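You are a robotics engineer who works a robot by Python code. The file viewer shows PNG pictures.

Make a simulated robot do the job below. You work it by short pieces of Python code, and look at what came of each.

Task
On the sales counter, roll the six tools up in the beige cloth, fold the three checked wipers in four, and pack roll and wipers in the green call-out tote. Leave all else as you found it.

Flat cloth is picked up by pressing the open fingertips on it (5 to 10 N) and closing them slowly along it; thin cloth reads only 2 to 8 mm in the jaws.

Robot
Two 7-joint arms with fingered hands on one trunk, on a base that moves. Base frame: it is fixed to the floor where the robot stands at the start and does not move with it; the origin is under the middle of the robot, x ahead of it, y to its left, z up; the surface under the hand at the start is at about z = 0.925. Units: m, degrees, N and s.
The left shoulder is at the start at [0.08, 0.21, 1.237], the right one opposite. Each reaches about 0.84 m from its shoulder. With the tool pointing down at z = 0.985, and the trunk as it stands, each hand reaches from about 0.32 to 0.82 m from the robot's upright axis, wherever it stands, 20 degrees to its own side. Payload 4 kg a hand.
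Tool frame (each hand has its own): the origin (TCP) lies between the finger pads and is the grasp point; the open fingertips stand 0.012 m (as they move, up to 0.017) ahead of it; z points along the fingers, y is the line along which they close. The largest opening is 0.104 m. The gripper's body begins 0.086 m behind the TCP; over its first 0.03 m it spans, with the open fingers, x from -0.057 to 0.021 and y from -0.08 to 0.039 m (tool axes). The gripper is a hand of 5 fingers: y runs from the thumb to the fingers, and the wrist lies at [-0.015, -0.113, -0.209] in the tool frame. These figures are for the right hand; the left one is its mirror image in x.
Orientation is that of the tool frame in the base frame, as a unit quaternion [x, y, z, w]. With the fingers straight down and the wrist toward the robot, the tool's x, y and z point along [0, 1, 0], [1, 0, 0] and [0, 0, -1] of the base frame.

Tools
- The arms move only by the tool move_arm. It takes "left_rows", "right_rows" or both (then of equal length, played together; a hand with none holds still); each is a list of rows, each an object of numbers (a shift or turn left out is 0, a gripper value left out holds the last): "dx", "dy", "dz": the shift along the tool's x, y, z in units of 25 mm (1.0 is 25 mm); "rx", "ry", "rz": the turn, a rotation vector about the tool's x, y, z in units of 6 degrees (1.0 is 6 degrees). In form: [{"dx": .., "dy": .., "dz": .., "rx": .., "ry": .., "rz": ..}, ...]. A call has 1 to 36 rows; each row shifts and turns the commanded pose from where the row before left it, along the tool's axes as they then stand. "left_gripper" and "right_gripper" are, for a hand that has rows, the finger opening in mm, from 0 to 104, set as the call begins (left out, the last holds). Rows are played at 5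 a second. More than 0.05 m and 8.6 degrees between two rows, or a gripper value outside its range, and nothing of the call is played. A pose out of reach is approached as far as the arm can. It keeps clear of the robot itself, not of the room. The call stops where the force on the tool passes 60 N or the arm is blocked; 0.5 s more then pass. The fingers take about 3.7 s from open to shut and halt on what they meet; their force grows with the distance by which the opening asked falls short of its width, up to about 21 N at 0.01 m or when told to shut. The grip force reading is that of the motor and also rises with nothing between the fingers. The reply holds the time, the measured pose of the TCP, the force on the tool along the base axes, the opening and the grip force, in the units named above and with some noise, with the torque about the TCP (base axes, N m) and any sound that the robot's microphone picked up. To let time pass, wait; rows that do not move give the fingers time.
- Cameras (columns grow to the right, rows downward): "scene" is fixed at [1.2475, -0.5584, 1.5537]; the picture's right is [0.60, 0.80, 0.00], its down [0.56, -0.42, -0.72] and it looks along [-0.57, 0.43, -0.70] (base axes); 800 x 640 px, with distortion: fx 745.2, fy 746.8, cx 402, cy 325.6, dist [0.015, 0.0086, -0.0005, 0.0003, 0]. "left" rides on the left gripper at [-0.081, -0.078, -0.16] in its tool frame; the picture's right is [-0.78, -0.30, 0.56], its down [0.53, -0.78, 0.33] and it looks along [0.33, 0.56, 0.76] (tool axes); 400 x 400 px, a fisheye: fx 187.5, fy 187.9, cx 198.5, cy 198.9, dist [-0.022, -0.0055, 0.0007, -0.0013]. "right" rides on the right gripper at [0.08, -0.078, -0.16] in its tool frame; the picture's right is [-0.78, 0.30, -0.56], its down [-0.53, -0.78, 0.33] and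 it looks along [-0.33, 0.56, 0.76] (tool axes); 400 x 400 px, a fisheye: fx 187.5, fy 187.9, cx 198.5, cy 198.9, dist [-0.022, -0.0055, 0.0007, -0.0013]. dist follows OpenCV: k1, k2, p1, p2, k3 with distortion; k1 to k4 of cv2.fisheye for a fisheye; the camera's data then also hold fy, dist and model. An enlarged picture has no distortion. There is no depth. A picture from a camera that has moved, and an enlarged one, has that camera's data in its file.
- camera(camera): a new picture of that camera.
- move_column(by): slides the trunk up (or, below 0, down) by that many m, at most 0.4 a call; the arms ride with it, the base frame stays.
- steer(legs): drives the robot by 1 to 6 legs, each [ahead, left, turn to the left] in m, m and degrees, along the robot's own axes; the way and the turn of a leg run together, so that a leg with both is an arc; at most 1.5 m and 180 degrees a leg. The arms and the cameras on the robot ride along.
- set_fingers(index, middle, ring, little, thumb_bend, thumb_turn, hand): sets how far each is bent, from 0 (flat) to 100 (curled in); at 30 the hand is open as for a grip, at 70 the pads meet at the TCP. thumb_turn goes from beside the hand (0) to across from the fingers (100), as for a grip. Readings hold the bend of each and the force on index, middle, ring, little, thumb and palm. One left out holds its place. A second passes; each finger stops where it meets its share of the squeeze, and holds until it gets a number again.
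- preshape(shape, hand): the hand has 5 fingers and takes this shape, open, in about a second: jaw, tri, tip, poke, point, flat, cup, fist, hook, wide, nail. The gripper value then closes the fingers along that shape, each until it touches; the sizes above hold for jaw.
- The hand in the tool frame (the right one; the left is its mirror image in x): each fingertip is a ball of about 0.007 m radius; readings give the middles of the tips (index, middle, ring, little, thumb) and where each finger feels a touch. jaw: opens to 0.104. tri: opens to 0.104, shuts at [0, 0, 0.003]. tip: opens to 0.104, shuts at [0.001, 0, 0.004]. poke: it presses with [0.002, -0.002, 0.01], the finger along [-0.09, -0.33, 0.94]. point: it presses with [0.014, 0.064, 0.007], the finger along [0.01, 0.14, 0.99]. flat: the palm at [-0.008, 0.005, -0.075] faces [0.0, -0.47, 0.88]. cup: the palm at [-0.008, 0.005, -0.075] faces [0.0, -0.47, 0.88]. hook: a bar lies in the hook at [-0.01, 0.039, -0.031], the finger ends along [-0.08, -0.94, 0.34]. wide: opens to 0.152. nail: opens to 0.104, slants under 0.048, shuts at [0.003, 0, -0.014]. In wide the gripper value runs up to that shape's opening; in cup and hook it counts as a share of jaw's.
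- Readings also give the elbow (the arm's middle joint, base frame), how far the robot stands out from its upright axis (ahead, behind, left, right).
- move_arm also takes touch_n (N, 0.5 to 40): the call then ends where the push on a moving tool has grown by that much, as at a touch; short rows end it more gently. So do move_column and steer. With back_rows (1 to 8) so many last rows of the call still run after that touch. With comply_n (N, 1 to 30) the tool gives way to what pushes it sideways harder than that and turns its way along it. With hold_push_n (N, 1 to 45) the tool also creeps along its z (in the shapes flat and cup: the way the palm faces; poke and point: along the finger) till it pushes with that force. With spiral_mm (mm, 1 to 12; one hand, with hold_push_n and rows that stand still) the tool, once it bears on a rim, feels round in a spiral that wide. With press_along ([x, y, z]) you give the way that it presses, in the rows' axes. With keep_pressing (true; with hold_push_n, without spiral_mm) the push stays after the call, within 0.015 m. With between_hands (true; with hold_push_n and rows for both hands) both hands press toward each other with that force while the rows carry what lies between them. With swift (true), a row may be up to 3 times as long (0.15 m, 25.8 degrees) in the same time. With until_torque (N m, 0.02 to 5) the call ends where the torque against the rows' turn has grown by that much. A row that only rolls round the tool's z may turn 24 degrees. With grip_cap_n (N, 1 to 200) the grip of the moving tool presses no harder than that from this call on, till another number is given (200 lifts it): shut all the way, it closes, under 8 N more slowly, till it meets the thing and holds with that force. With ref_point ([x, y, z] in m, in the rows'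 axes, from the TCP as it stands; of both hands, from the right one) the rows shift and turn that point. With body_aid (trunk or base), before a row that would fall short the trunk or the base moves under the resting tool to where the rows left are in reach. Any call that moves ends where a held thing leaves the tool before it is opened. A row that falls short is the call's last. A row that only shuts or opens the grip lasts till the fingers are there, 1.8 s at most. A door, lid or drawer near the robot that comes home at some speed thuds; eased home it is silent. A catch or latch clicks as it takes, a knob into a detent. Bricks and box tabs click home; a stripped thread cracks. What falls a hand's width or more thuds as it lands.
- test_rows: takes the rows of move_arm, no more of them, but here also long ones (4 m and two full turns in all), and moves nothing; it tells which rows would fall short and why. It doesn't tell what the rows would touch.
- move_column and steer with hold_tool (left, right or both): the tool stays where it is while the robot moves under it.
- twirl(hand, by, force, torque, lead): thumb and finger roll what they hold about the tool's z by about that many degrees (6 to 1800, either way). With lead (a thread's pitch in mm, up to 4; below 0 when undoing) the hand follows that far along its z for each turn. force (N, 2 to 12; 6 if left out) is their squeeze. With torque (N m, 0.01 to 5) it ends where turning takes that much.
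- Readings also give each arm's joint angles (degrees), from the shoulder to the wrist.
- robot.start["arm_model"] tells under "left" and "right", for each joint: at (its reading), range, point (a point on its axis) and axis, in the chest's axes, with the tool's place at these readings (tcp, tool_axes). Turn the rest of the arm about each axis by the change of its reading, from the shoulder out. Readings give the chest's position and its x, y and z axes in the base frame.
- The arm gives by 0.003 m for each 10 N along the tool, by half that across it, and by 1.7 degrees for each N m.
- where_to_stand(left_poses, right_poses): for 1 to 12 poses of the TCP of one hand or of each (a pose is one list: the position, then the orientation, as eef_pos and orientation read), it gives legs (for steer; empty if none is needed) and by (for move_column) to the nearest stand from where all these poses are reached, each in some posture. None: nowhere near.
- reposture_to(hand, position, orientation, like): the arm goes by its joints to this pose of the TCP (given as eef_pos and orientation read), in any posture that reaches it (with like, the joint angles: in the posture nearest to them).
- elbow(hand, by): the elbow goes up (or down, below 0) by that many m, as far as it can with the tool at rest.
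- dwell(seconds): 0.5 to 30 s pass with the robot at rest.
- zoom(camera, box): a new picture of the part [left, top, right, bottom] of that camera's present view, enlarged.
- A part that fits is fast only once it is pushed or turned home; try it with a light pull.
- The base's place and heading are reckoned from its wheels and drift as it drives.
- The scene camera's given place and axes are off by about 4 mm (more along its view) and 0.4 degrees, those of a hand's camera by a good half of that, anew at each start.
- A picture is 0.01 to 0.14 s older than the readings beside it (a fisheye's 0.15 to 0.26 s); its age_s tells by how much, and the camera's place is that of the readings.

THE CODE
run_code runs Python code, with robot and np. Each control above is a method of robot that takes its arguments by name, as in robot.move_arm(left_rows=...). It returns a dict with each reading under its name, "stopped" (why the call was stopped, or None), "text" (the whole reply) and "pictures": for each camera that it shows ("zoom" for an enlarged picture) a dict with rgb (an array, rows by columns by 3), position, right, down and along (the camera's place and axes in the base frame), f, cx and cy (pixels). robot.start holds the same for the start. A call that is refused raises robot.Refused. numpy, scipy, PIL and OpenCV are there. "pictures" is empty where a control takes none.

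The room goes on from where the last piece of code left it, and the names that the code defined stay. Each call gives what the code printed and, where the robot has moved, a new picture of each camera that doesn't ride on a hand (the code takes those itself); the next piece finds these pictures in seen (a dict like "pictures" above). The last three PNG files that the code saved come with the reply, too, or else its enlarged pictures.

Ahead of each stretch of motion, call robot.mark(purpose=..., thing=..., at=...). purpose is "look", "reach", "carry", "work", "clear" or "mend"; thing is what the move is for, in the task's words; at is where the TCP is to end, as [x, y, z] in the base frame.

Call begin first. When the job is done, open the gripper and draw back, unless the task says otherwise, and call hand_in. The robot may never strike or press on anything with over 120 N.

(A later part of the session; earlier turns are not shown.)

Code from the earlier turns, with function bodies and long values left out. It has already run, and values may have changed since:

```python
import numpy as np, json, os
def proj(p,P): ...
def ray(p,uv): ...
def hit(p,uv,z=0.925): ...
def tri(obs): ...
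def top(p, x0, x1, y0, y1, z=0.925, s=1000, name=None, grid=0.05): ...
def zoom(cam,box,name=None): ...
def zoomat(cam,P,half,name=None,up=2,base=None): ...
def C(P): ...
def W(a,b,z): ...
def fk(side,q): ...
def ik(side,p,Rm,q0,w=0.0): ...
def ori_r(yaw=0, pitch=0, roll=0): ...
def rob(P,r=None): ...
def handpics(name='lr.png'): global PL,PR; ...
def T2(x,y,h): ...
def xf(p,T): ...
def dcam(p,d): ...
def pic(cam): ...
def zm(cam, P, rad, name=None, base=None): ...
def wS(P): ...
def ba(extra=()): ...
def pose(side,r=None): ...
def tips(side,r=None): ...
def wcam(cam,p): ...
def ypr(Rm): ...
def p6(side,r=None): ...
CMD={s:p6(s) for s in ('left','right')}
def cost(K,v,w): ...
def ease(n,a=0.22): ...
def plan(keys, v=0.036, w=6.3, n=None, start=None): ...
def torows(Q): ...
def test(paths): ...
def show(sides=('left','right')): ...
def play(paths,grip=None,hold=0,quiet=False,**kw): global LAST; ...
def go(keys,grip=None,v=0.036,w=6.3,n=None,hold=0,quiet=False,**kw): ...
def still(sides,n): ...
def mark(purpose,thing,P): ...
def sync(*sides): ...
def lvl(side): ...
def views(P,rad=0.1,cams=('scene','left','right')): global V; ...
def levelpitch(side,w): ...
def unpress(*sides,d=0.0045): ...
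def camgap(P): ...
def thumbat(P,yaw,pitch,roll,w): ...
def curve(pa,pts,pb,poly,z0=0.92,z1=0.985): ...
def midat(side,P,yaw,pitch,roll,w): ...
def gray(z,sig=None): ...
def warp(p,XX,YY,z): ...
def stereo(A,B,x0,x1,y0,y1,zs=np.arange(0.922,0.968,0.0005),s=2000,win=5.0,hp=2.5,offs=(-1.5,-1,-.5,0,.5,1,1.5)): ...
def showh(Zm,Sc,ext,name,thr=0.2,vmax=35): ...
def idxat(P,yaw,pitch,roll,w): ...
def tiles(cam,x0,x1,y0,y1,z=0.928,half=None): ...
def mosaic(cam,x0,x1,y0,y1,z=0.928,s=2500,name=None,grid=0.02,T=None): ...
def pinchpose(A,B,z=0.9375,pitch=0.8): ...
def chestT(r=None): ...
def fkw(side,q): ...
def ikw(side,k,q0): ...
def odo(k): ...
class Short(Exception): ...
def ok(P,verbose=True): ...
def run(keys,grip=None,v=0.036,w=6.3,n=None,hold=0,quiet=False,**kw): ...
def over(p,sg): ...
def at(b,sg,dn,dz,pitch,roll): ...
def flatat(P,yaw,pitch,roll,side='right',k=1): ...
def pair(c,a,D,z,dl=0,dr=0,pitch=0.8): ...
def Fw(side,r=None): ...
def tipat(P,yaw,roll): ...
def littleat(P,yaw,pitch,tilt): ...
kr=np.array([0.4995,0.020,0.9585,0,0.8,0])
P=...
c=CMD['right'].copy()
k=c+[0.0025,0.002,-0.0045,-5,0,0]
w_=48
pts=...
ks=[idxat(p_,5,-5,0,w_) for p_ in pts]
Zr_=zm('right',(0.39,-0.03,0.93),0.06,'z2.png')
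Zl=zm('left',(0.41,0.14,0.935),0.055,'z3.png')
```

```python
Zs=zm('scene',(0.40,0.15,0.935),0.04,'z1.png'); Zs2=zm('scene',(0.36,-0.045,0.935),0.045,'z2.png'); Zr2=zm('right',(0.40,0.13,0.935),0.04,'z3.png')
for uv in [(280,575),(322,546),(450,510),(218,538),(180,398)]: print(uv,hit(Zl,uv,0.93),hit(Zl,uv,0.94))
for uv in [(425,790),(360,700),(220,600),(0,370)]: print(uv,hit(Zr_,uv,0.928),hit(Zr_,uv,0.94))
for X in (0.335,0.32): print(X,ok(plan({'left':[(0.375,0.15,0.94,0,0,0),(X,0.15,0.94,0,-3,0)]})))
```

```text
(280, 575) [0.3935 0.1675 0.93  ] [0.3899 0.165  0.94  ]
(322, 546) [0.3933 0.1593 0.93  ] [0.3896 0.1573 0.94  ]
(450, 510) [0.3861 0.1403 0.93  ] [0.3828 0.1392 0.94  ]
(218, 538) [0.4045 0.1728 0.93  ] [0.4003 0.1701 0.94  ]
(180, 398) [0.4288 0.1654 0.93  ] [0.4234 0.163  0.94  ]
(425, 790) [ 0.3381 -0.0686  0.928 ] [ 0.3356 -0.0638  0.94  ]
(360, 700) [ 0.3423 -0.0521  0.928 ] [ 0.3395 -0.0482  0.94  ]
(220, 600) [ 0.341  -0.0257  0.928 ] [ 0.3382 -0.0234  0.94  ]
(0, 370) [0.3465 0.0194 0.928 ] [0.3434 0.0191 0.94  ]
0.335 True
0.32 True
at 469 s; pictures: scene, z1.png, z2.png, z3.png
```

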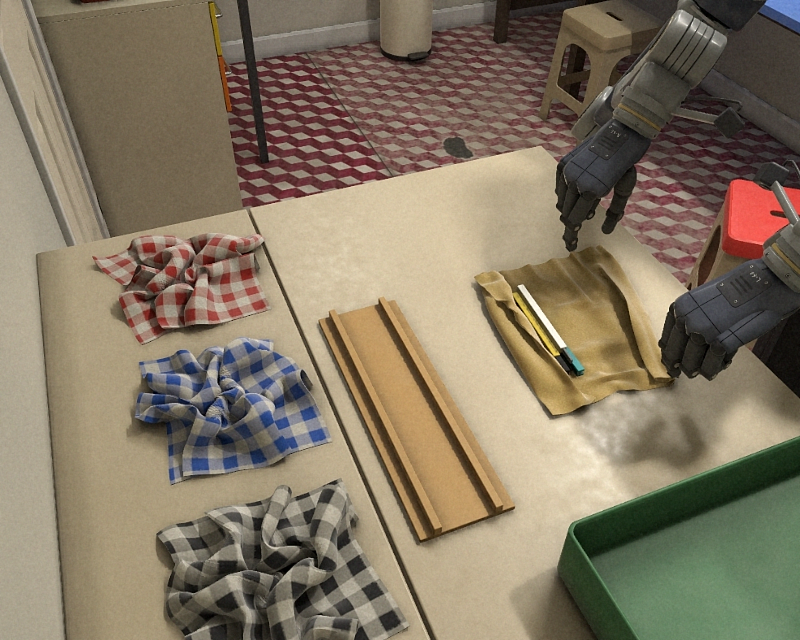

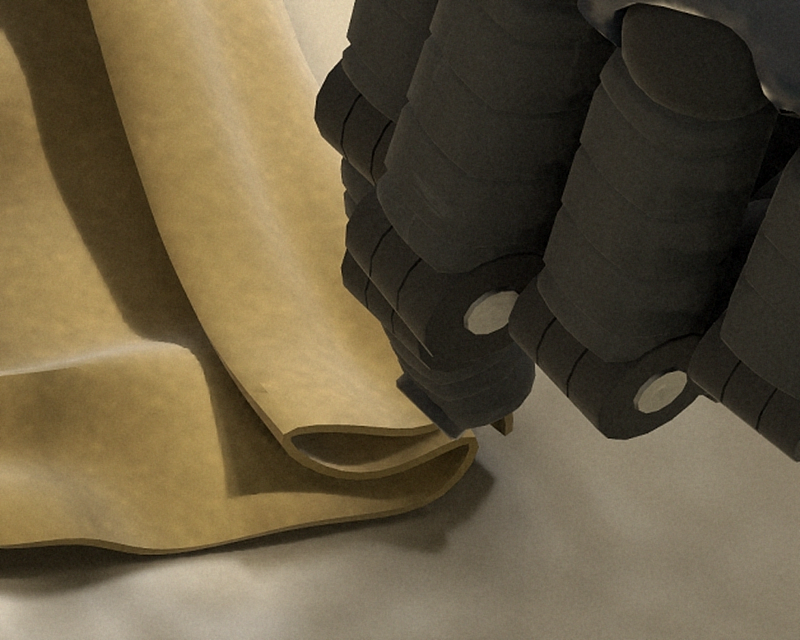

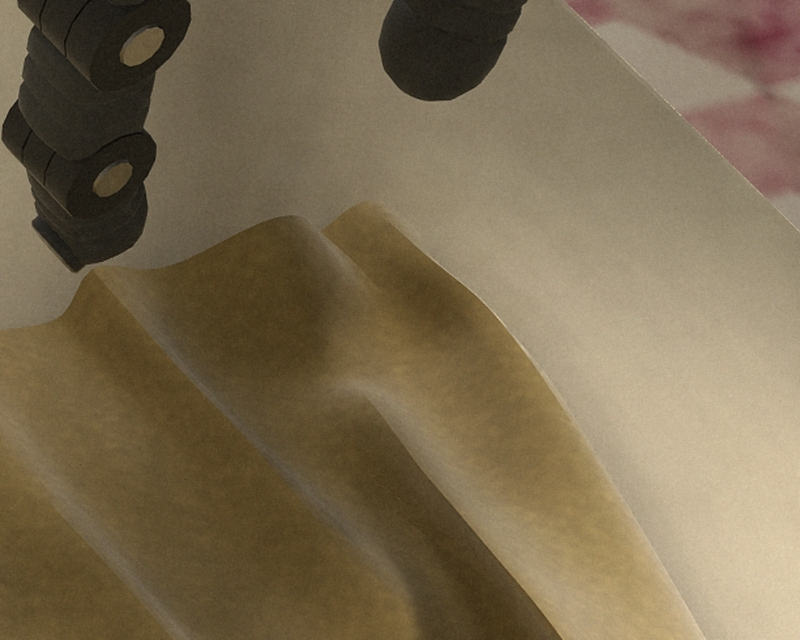

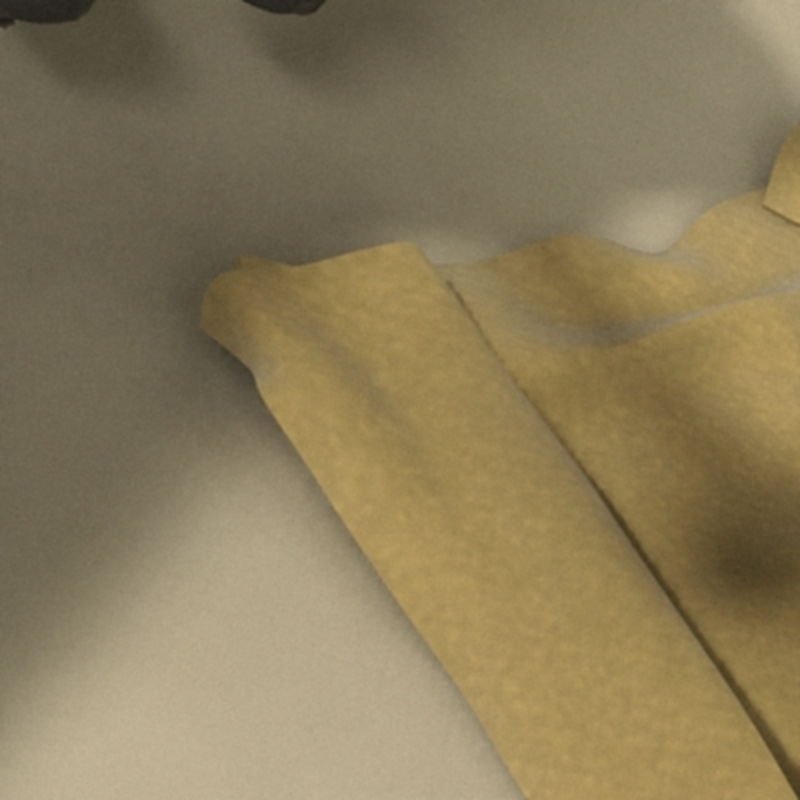

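```python
kl=np.array([0.417,0.152,0.9398,-14,0.8,0]); kr=np.array([0.373,-0.048,0.9385,4,0.8,0])
mark('reach','beige cloth tail',kr)
run({'left':[kl+[0,0.008,0.022,0,0,0],kl],'right':[kr+[0.002,0,0.018,3,0,0],kr]},grip={'left':30,'right':34},n=7,quiet=True)
play(still(['left','right'],3),hold_push_n=5)
go({'left':[kl+[-0.013,0.003,0,0,0,0]],'right':[kr+[0.004,0,0,0,0,0]]},grip={'left':0,'right':0},n=6,hold=3,hold_push_n=5,grip_cap_n=10)
Zs=zm('scene',(0.40,0.15,0.935),0.04,'z1.png'); Zl=zm('left',(0.41,0.14,0.935),0.045,'z2.png'); Zr_=zm('right',(0.38,-0.04,0.935),0.045,'z3.png')
```

```text
left [  0.4164   0.1533   0.9381 -13.9727   0.723   -0.0493] err mm [-0.6  1.3 -1.7] F [-0.1, 1.6, 3.3] open 0.0288 grip 0.1 ff [0.1, 0.1, 0.1, 0.0, 0.0, 0.0] elbow [0.094 0.101 0.955] q [-72.2, 21.4, 78.8, 124.7, -5.2, -93.6, -28.4]
right [ 0.3726 -0.0472  0.937   3.8497  0.4562  0.0449] err mm [-0.4  0.8 -1.5] F [-0.2, 0.5, 6.3] open 0.0356 grip 0.0 ff [0.1, 0.0, 0.1, 0.0, 0.1, 0.0] elbow [ 0.151 -0.272  0.95 ] q [28.1, 18.6, -75.1, 124.3, -8.6, -102.0, 42.9]
  | left joints allow a turn about the tool's z of: [40.0, -130.0]
  | right joints allow a turn about the tool's z of: [20.0, -250.0]
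left [  0.4036   0.156    0.9378 -13.9731   0.9449   0.0083] err mm [-0.4  1.  -2. ] F [0.3, 0.9, 3.8] open 0.0 grip 10.0 ff [0.0, 0.0, 0.0, 0.1, 0.1, 0.0] elbow [0.08  0.117 0.95 ] q [-77.4, 17.8, 83.3, 127.2, -2.5, -93.9, -26.1]
right [ 0.3769 -0.048   0.9378  3.8496  0.5703  0.0562] err mm [-0.1  0.  -0.7] F [0.8, -0.9, 4.8] open 0.0 grip 9.8 ff [0.0, 0.1, 0.0, 0.1, 0.1, 0.0] elbow [ 0.155 -0.273  0.951] q [27.6, 19.4, -74.1, 123.8, -7.6, -101.8, 42.9]
  | left joints allow a turn about the tool's z of: [40.0, -140.0]
  | right joints allow a turn about the tool's z of: [20.0, -250.0]
at 474 s; pictures: scene, z1.png, z2.png, z3.png
```

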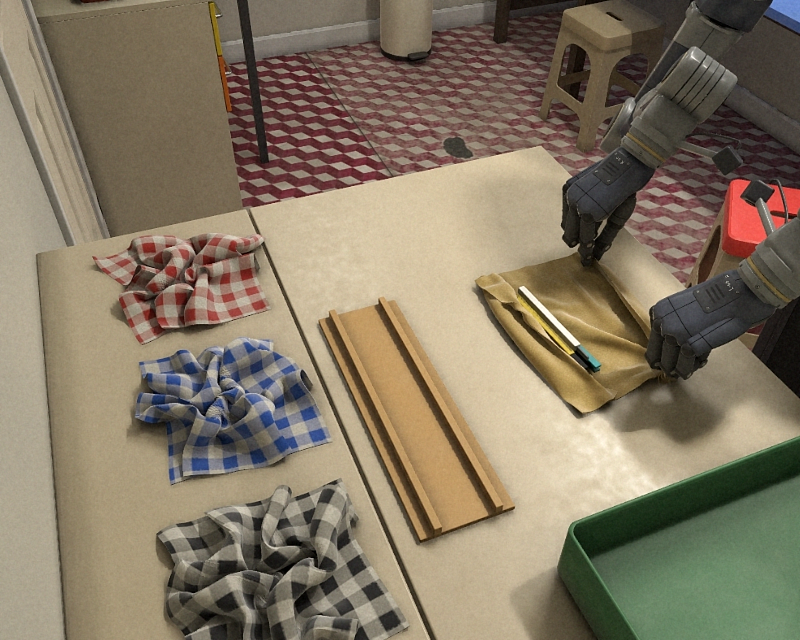

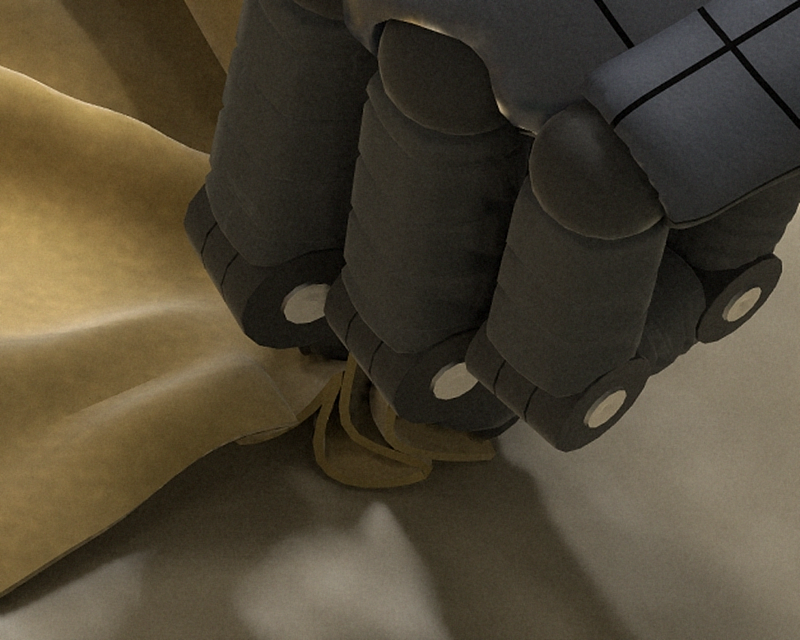

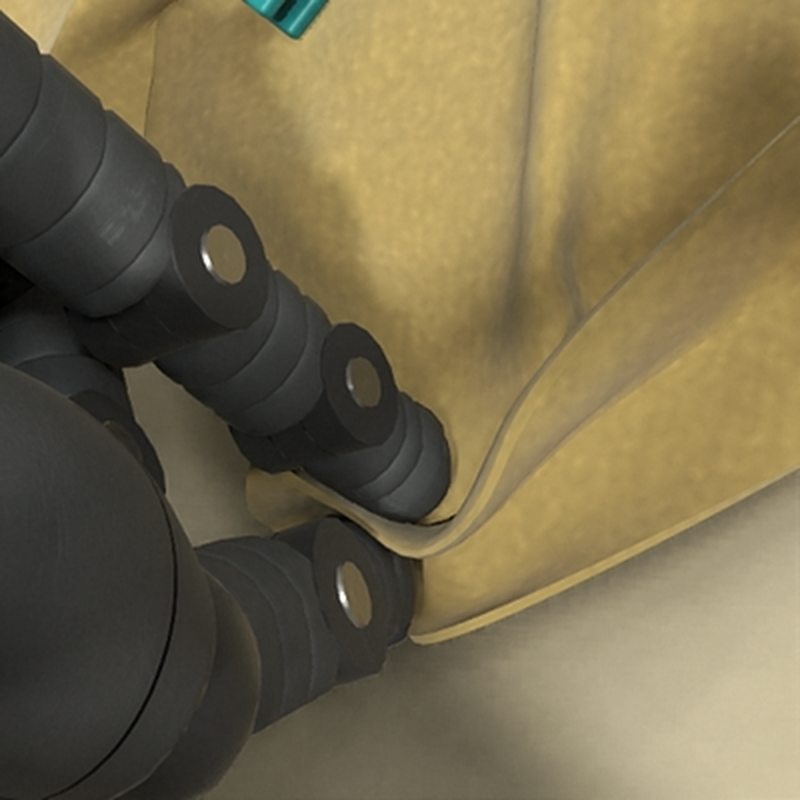

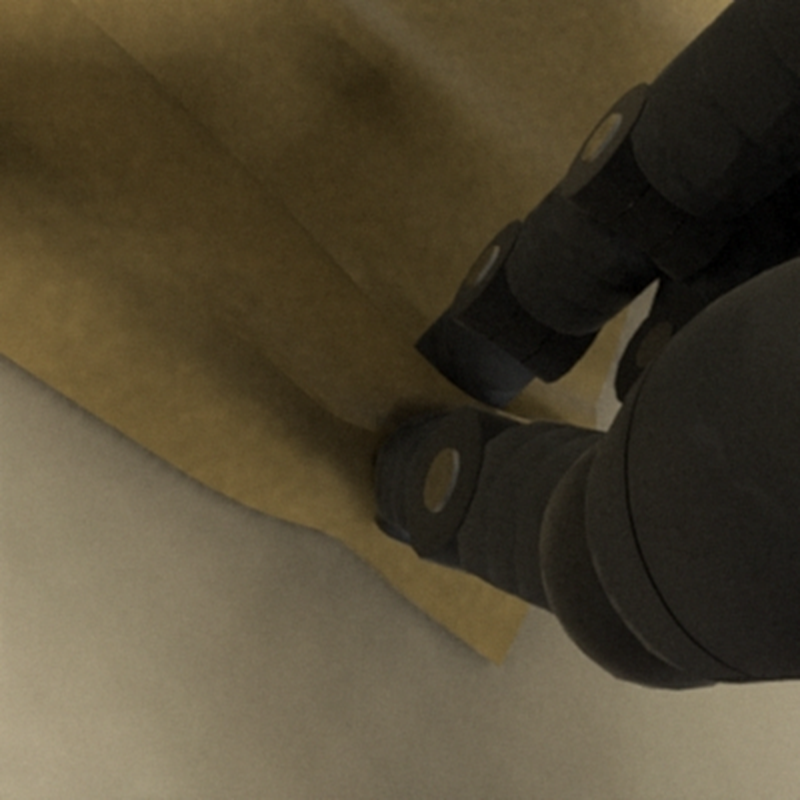

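```python
unpress('left','right',d=0.0015)
c=CMD['left'].copy()
go({'left':[c+[0,0,0.003,0,0,0]],'right':[CMD['right']+[0,0,0.003,0,0,0]]},n=1,quiet=True)
play(still(['left'],2),grip={'left':9},quiet=True)
go({'left':[c+[0.002,-0.002,0.0135,0,0,0]]},n=2,quiet=True)
Zs=zm('scene',(0.40,0.15,0.935),0.04,'z1.png'); Zl=zm('left',(0.41,0.14,0.945),0.04,'z2.png'); Zr_=zm('right',(0.40,0.13,0.945),0.04,'z3.png'); show()
```

```text
left [  0.4058   0.1548   0.9508 -13.9729   0.834   -0.0205] err mm [0.2 0.7 1. ] F [0.3, -0.2, -0.1] open 0.0121 grip 0.1 ff [0.0, 0.0, 0.0, 0.0, 0.1, 0.0] elbow [0.095 0.101 0.956] q [-71.5, 21.6, 77.7, 127.8, -5.5, -97.0, -28.4]
right [ 0.3771 -0.0478  0.9387  3.8498  0.3422  0.0337] err mm [ 0.2  0.1 -0.6] F [0.6, -0.4, 0.4] open 0.0 grip 10.0 ff [0.1, 0.0, 0.0, 0.0, 0.1, 0.0] elbow [ 0.157 -0.274  0.952] q [27.0, 19.9, -73.7, 123.9, -7.3, -102.3, 43.1]
  | left joints allow a turn about the tool's z of: [30.0, -140.0]
at 477 s; pictures: scene, z1.png, z2.png, z3.png
```

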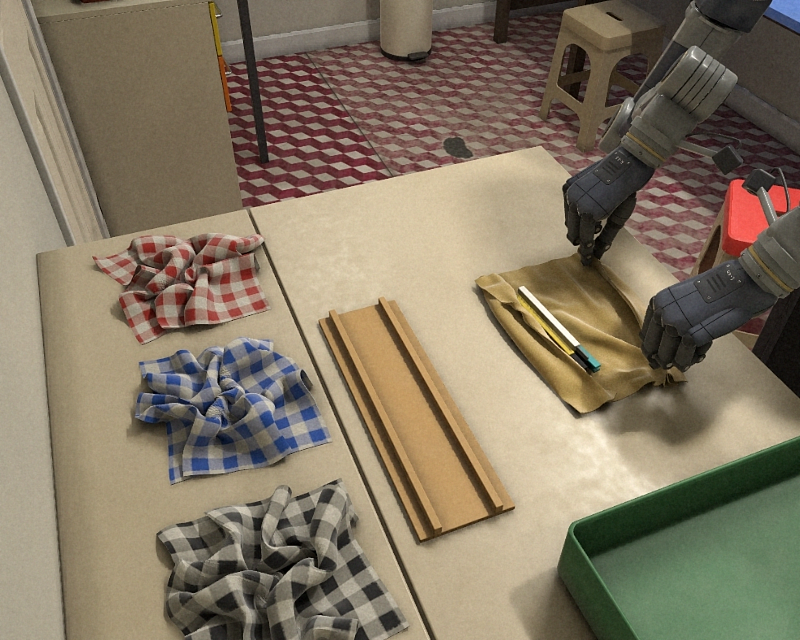

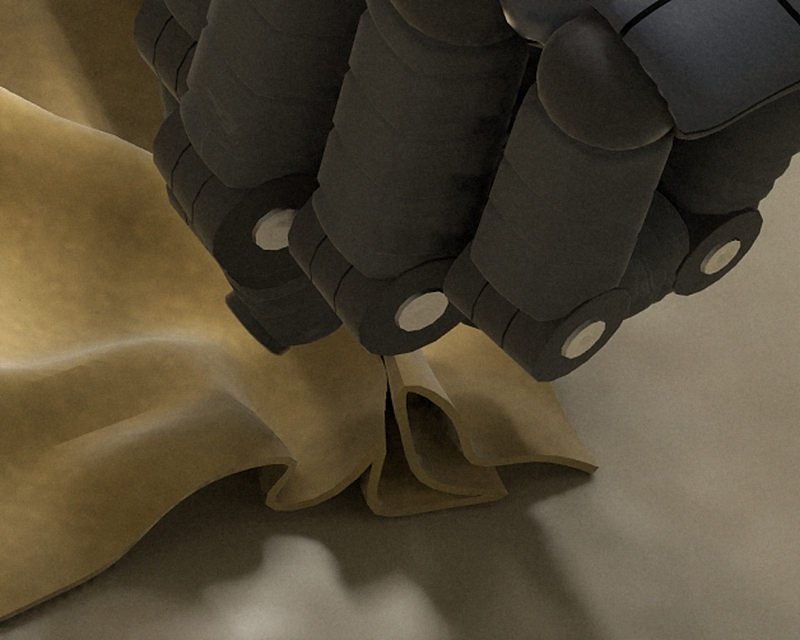

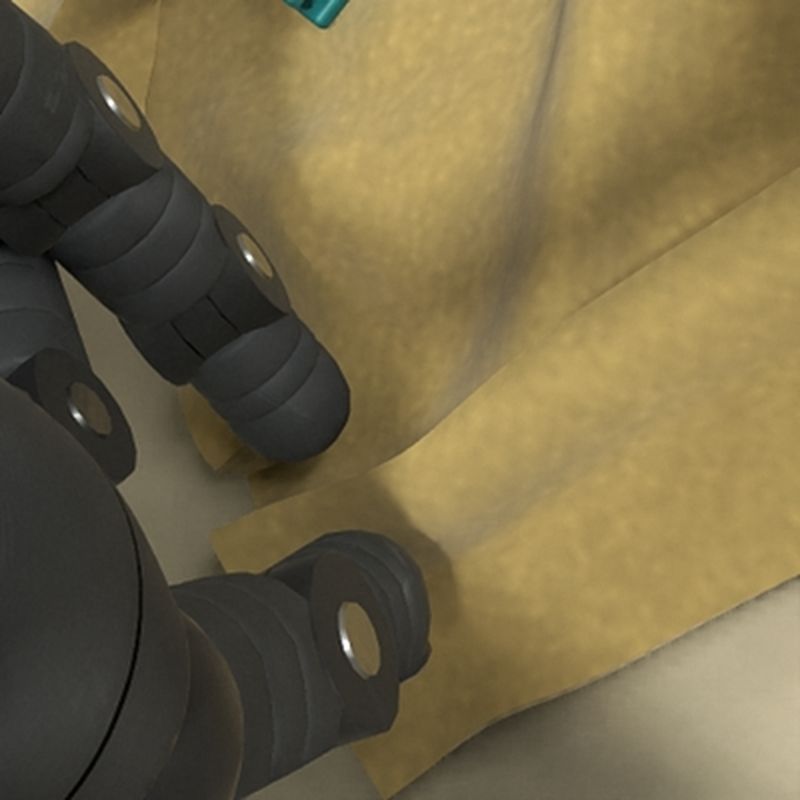

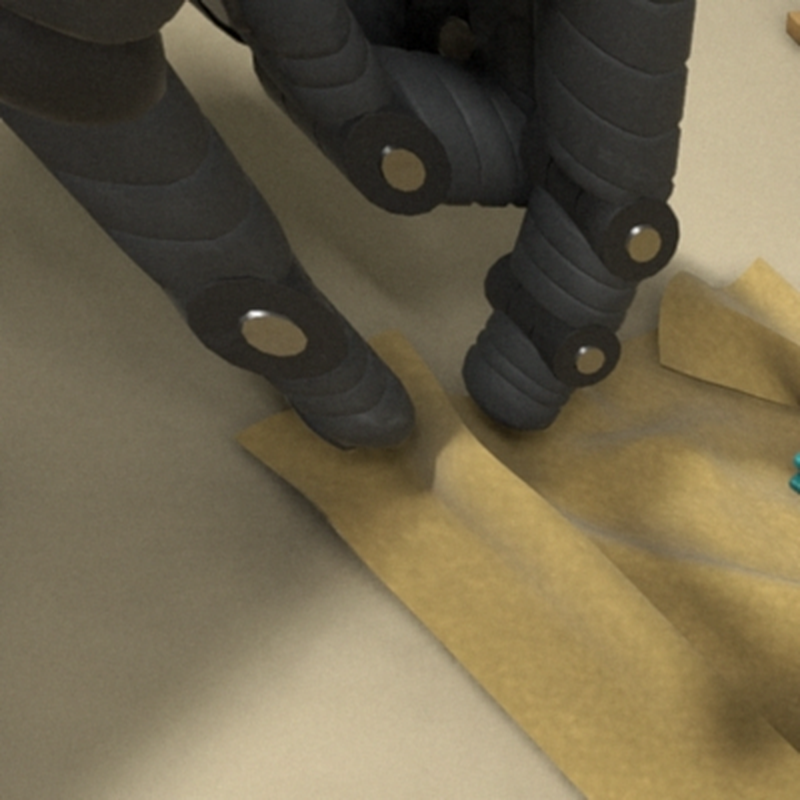

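```python
for uv in [(385,798),(500,718),(800,578),(212,532)]: print(uv,hit(Zl,uv,0.929))
print(hit(Zs,(597,468),0.929),hit(Zs,(505,495),0.928))
k0=np.array([0.371,0.150,0.952,-20,0,0]); k1=np.array([0.371,0.150,0.9385,-20,0,0]); k2=np.array([0.322,0.156,0.9385,-20,-2,0])
print(ok(plan({'left':[k0,k1,k2]})))
```

```text
(385, 798) [0.3829 0.1724 0.929 ]
(500, 718) [0.3807 0.1565 0.929 ]
(800, 578) [0.3706 0.1225 0.929 ]
(212, 532) [0.4224 0.1736 0.929 ]
[0.3871 0.1744 0.929 ] [0.3992 0.1734 0.928 ]
True
at 477 s; pictures: scene
```

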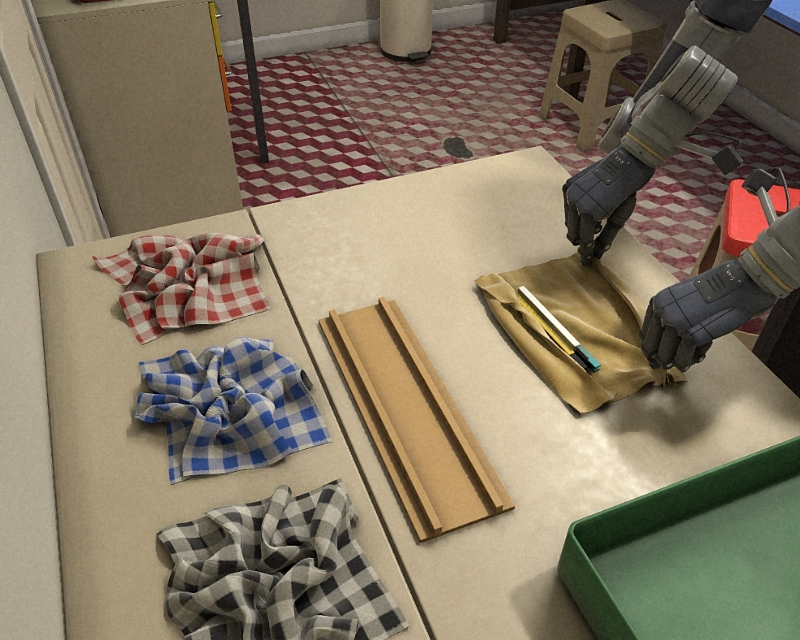

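```python
k1=idxat((0.3845,0.151,0.9345),-18,-1,0,11); k0=k1+[-0.002,0,0.012,0,0,0]; k2=k1+[-0.054,0.006,0,0,-1.5,0]
mark('mend','beige cloth tail',k2)
run({'left':[k0,k1]},n=5,quiet=True)
play(still(['left'],2),hold_push_n=4,quiet=True)
go({'left':[k2]},n=8,hold_push_n=4)
mosaic('left',0.30,0.56,-0.08,0.20,z=0.93,s=3300,name='m.png'); Zs=zm('scene',(0.40,0.11,0.935),0.09,'z1.png')
```

```text
left [  0.3196   0.1601   0.9393 -18.0348  -2.3936   0.0055] err mm [ 1.  -0.7  0.6] F [-4.6, -1.5, 2.2] open 0.0088 grip 0.0 ff [0.0, 0.0, 0.0, 0.0, 0.0, 0.0] elbow [0.021 0.081 0.971] q [-107.8, 25.8, 118.8, 140.4, -2.2, -98.3, -38.3]
  | left joints allow a turn about the tool's z of: [70.0, -20.0]
at 481 s; pictures: scene, m.png, z1.png
```

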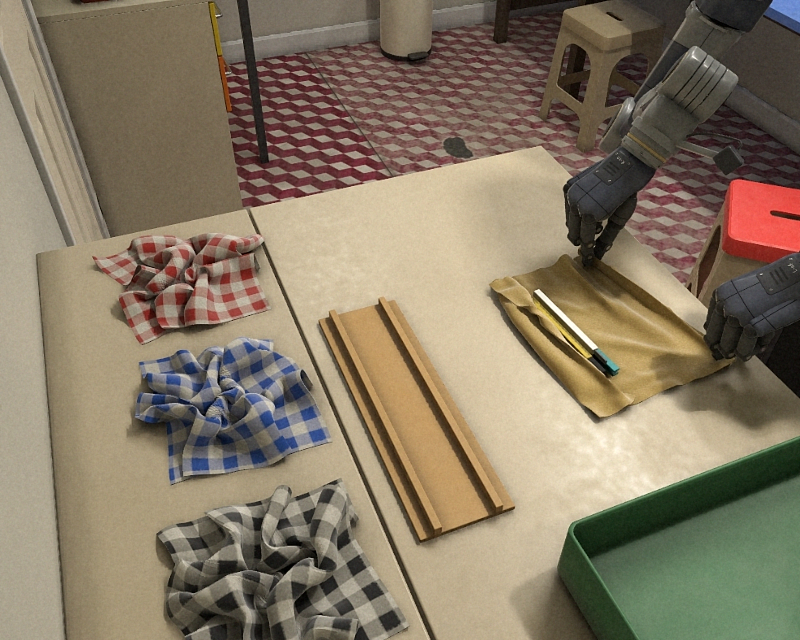

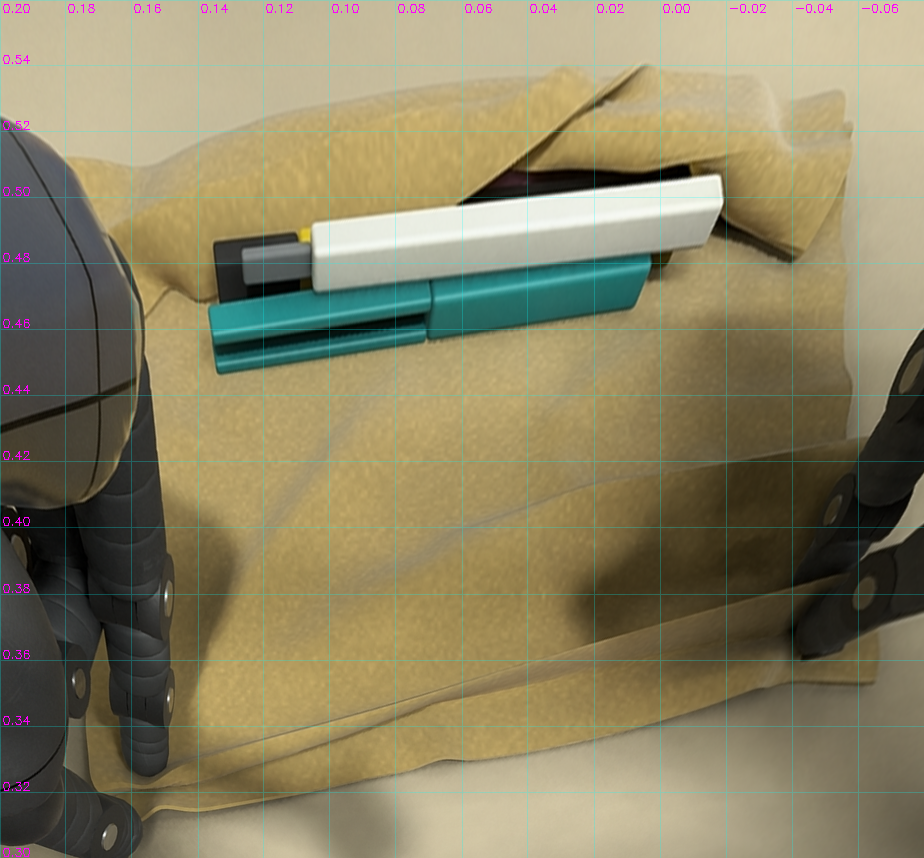

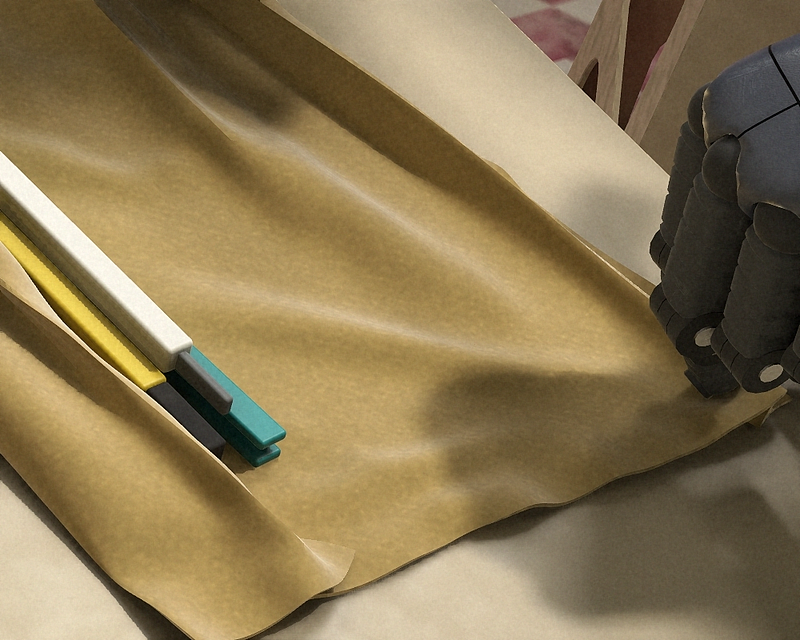

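```python
Zs=zm('scene',(0.325,0.16,0.935),0.035,'z1.png'); Zl=zm('left',(0.325,0.15,0.935),0.035,'z2.png'); Zr_=zm('right',(0.325,0.14,0.935),0.035,'z3.png'); print(tips('left')[[0,4]])
```

```text
[[0.3309 0.1553 0.9345]
 [0.3066 0.1646 0.9376]]
at 481 s; pictures: z1.png, z2.png, z3.png
```

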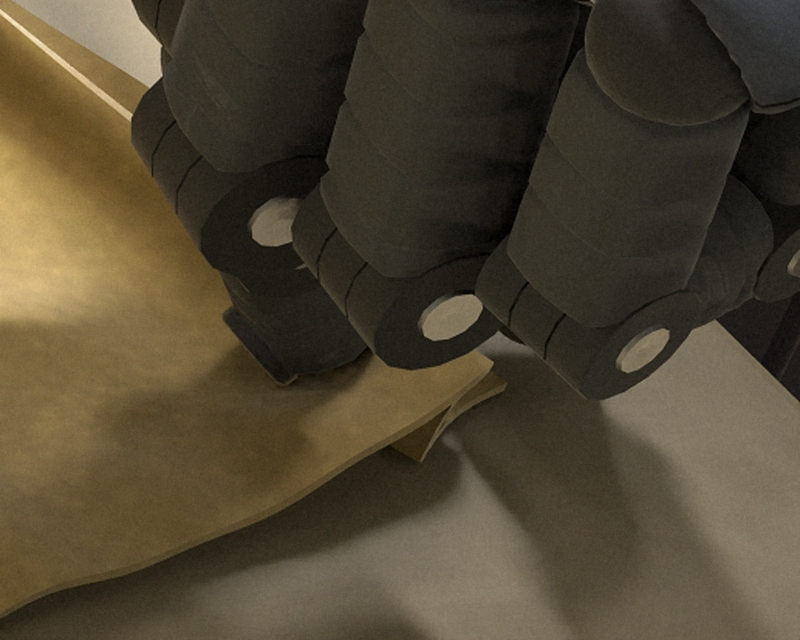

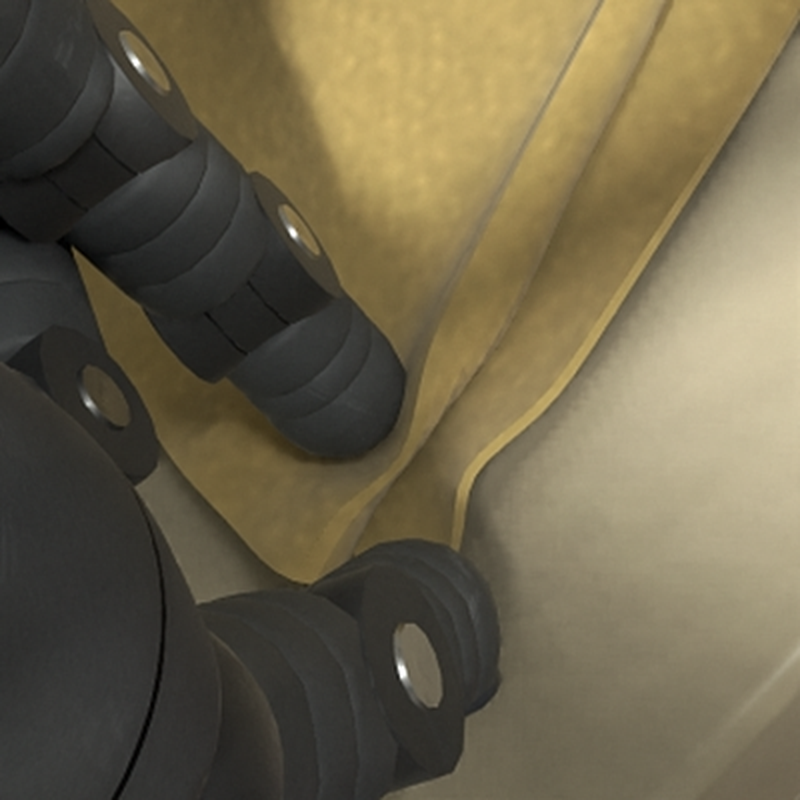

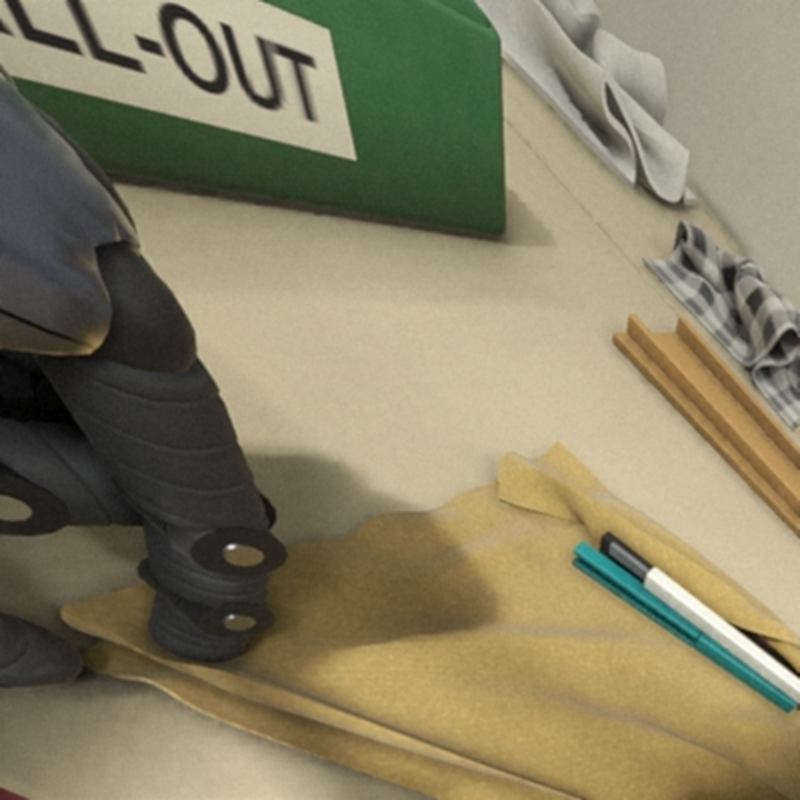

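```python
unpress('left',d=0.0008)
c=CMD['left'].copy(); mark('work','roll the tools up in the beige cloth',(0.42,-0.048,1.0))
go({'left':[c+[0.005,-0.002,0.0002,0,3,0]]},grip={'left':0},n=3,hold=3,grip_cap_n=10)
ks_l=[CMD['left']+[0.008,0,0.02,3,0,0],np.array([0.372,0.152,1.0,-8,0,0])]
ks_r=[CMD['right']+[0.0,0,0.025,1,0,0],np.array([0.395,-0.046,1.0,8,0,0])]
run({'left':ks_l,'right':ks_r},n=6,hold=1)
Zs=zm('scene',(0.43,0.06,0.96),0.12,'z1.png'); Zl=zm('left',(0.38,0.13,0.98),0.05,'z2.png'); Zr_=zm('right',(0.40,-0.03,0.98),0.05,'z3.png')
```

```text
left [  0.3235   0.1589   0.9385 -17.6726  -0.       0.    ] err mm [-1.1  0.8 -0.2] F [-1.4, 0.4, 0.9] open 0.0 grip 9.9 ff [0.1, 0.0, 0.1, 0.0, 0.0, 0.1] elbow [0.021 0.045 0.991] q [-104.2, 33.3, 119.9, 140.7, -3.1, -94.2, -46.2]
  | left joints allow a turn about the tool's z of: [80.0, -10.0]
left [ 0.3719  0.1529  0.9997 -7.8568 -0.2474  0.0667] err mm [-0.1  0.9 -0.3] F [0.9, 0.8, -1.4] open 0.0 grip 3.3 ff [0.0, 0.0, 0.0, 0.0, 0.1, 0.1] elbow [0.114 0.013 1.01 ] q [-74.4, 41.7, 77.9, 136.8, -28.5, -103.5, -39.1]
right [ 0.3945 -0.0457  0.999   7.9909 -0.2501  0.3289] err mm [-0.5  0.3 -1. ] F [-0.3, 0.4, -0.1] open 0.0 grip 10.0 ff [0.0, 0.1, 0.1, 0.0, 0.1, 0.0] elbow [ 0.234 -0.272  0.986] q [15.3, 35.5, -58.2, 124.1, 8.8, -112.4, 43.6]
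  | left joints allow a turn about the tool's z of: [20.0, -140.0]
  | right joints allow a turn about the tool's z of: [0.0, -240.0]
at 486 s; pictures: scene, z1.png, z2.png, z3.png
```

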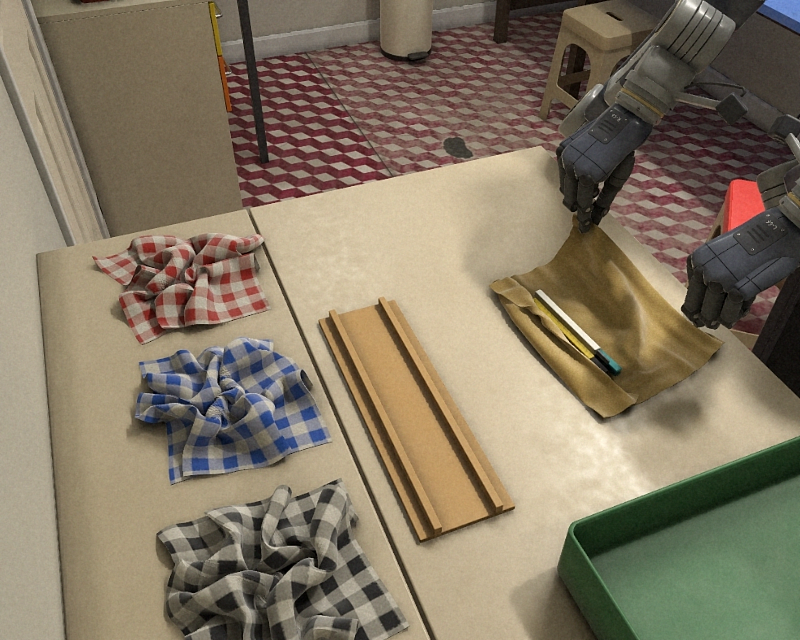

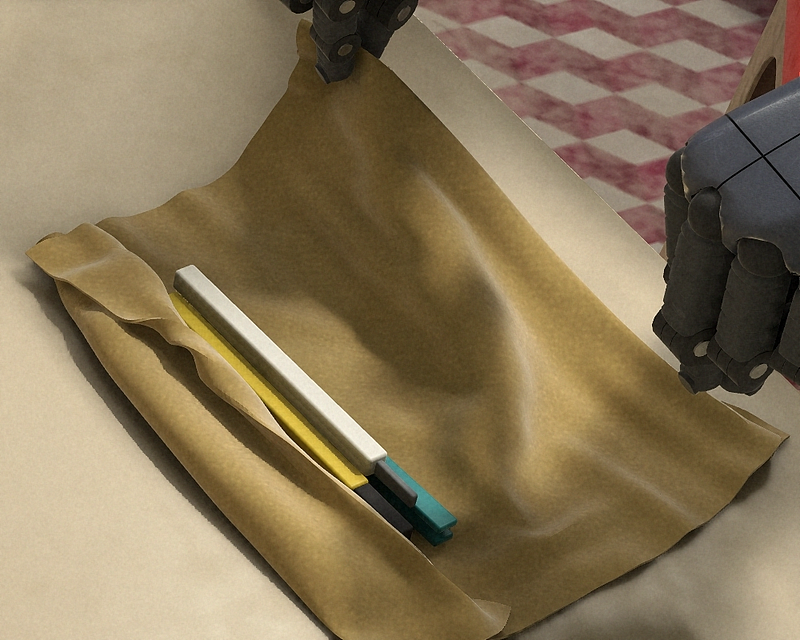

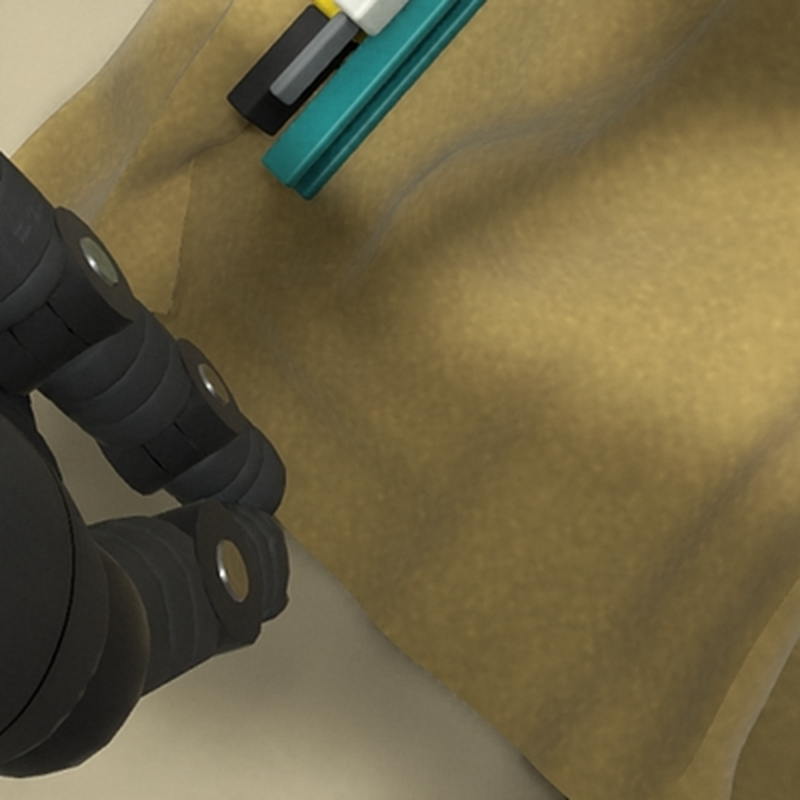

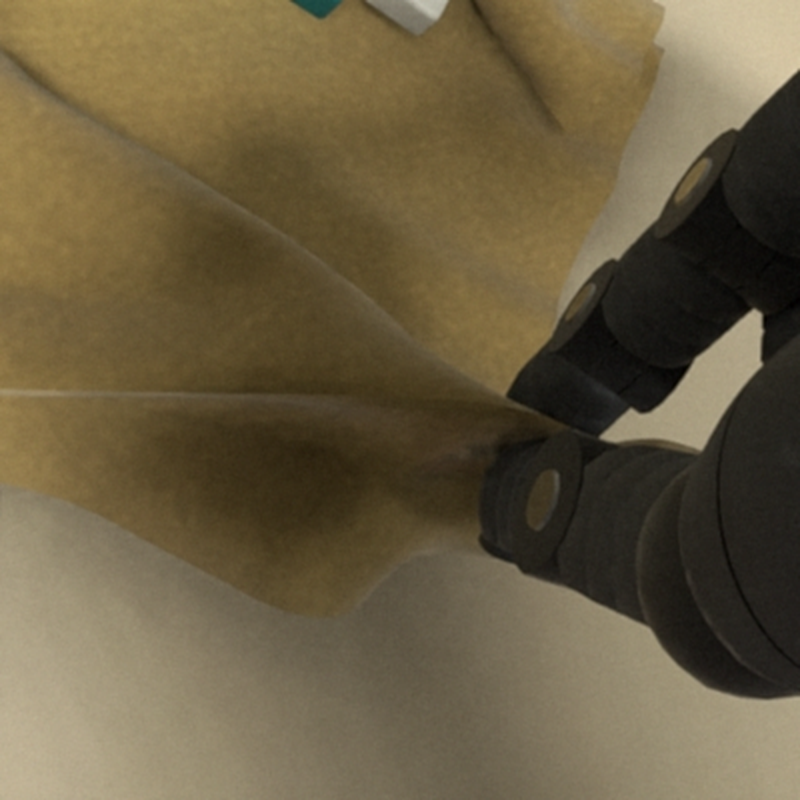

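```python
Zs=zm('scene',(0.335,0.13,0.94),0.05,'z1.png'); Zl=zm('left',(0.335,0.125,0.94),0.055,'z2.png'); Zr_=zm('right',(0.335,0.11,0.94),0.055,'z3.png')
```

```text
at 487 s; pictures: z1.png, z2.png, z3.png
```

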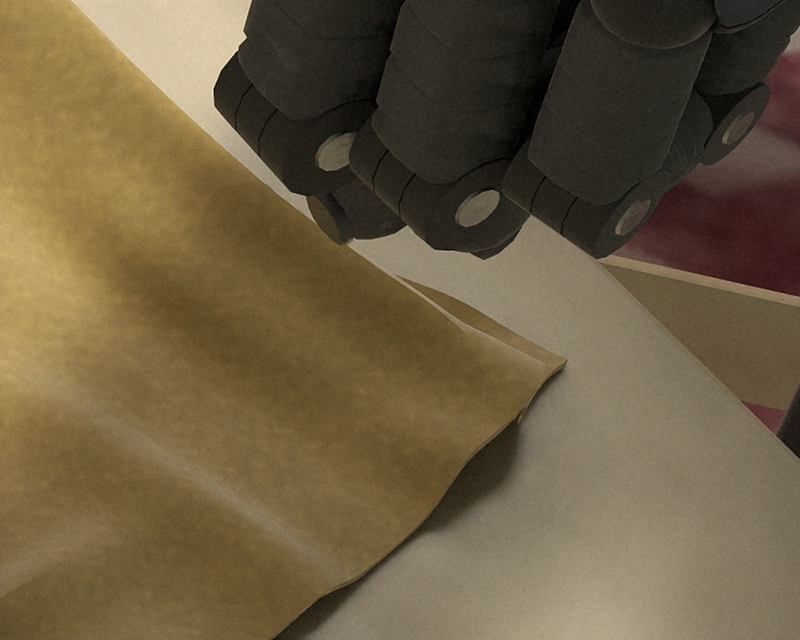

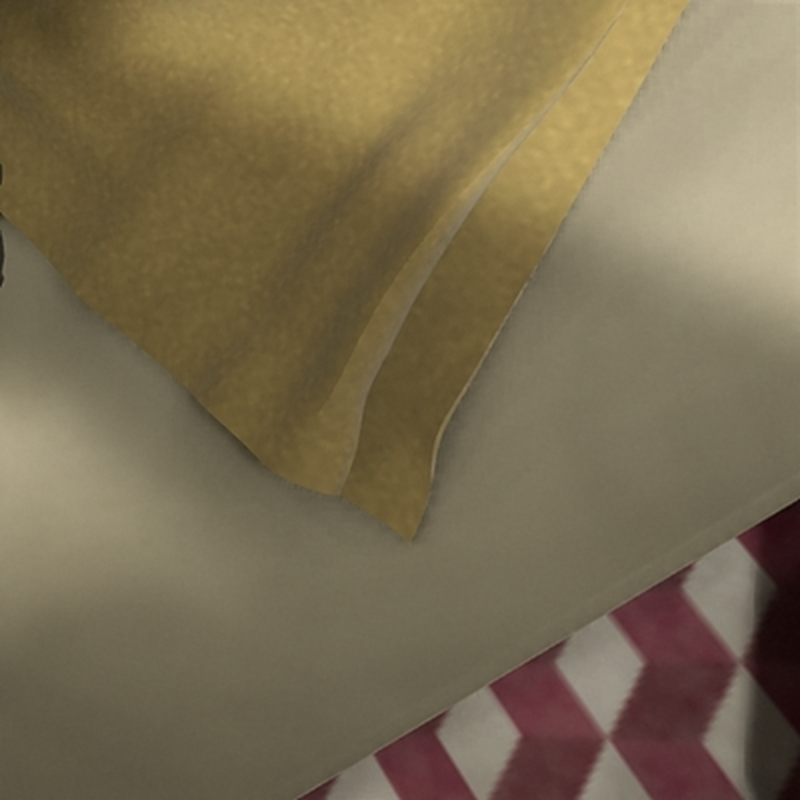

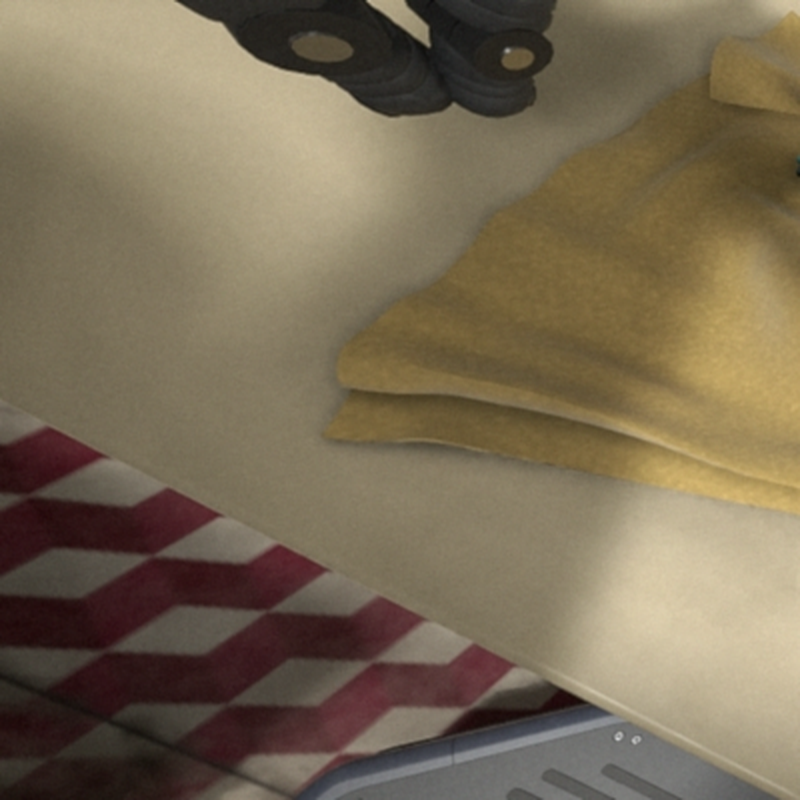

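```python
E_=hit(Zl,(478,370),0.929); F_=curve(Zl,[(400,322),(365,400),(480,195)],Zs,[(548,365),(465,330),(345,240),(200,130)]); print(E_,hit(Zl,(413,541),0.928),hit(Zl,(600,160),0.929),F_)
th=np.array([E_[0]+0.0055,0.147]); yw=-10
kl=np.r_[th+0.021*np.array([np.cos(np.radians(yw)),np.sin(np.radians(yw))]),0.9388,yw,0.5,0]; print(kl)
mark('reach','beige cloth tail',kl)
run({'left':[kl+[0.003,0,0.025,0,0,0],kl]},grip={'left':28},n=6,quiet=True)
play(still(['left'],3),hold_push_n=7)
go({'left':[kl+[0.012,-0.002,0,0,0,0]]},grip={'left':0},n=6,hold=3,hold_push_n=7,grip_cap_n=10)
Zs=zm('scene',(0.355,0.15,0.935),0.035,'z1.png'); Zl=zm('left',(0.36,0.14,0.935),0.04,'z2.png')
```

```text
[0.3197 0.1105 0.929 ] [0.3043 0.1358 0.928 ] [0.3357 0.0738 0.929 ] [[0.3305 0.1149 0.9385 1.3837]
 [0.3243 0.1278 0.935  1.2134]
 [0.3387 0.0917 0.942  0.7901]]
[  0.3459   0.1434   0.9388 -10.       0.5      0.    ]
resync left wanted [  0.3459   0.1434   0.9388 -10.       0.5      0.    ]
STOPPED stopped in row 2 (left hand): the held thing left the tool; the commanded pose is now the measured one
left [ 0.3455  0.1443  0.9377 -9.9701  0.1119  0.0249] err mm [0. 0. 0.] F [0.6, 0.0, 2.3] open 0.0257 grip 0.1 ff [0.0, 0.0, 0.0, 0.0, 0.0, 0.1] elbow [0.022 0.01  1.018] q [-101.2, 41.8, 111.3, 137.5, -16.7, -85.3, -41.5]
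  | left joints allow a turn about the tool's z of: [40.0, -20.0]
  | stopped in row 2 (left hand): the held thing left the tool; the commanded pose is now the measured one
left [ 0.3576  0.1415  0.9386 -9.8581  0.4725 -0.0128] err mm [-0.3  0.2 -0.2] F [-0.4, -0.4, 5.8] open 0.0 grip 9.8 ff [0.0, 0.0, 0.0, 0.0, 3.2, 0.1] elbow [0.033 0.011 1.014] q [-98.3, 41.1, 107.7, 135.6, -17.5, -85.4, -40.5]
  | left_touch: [-, -, -, -, [-0.002, -0.0151, 0.0127]]
  | left joints allow a turn about the tool's z of: [40.0, -150.0]
at 492 s; pictures: scene, z1.png, z2.png
```

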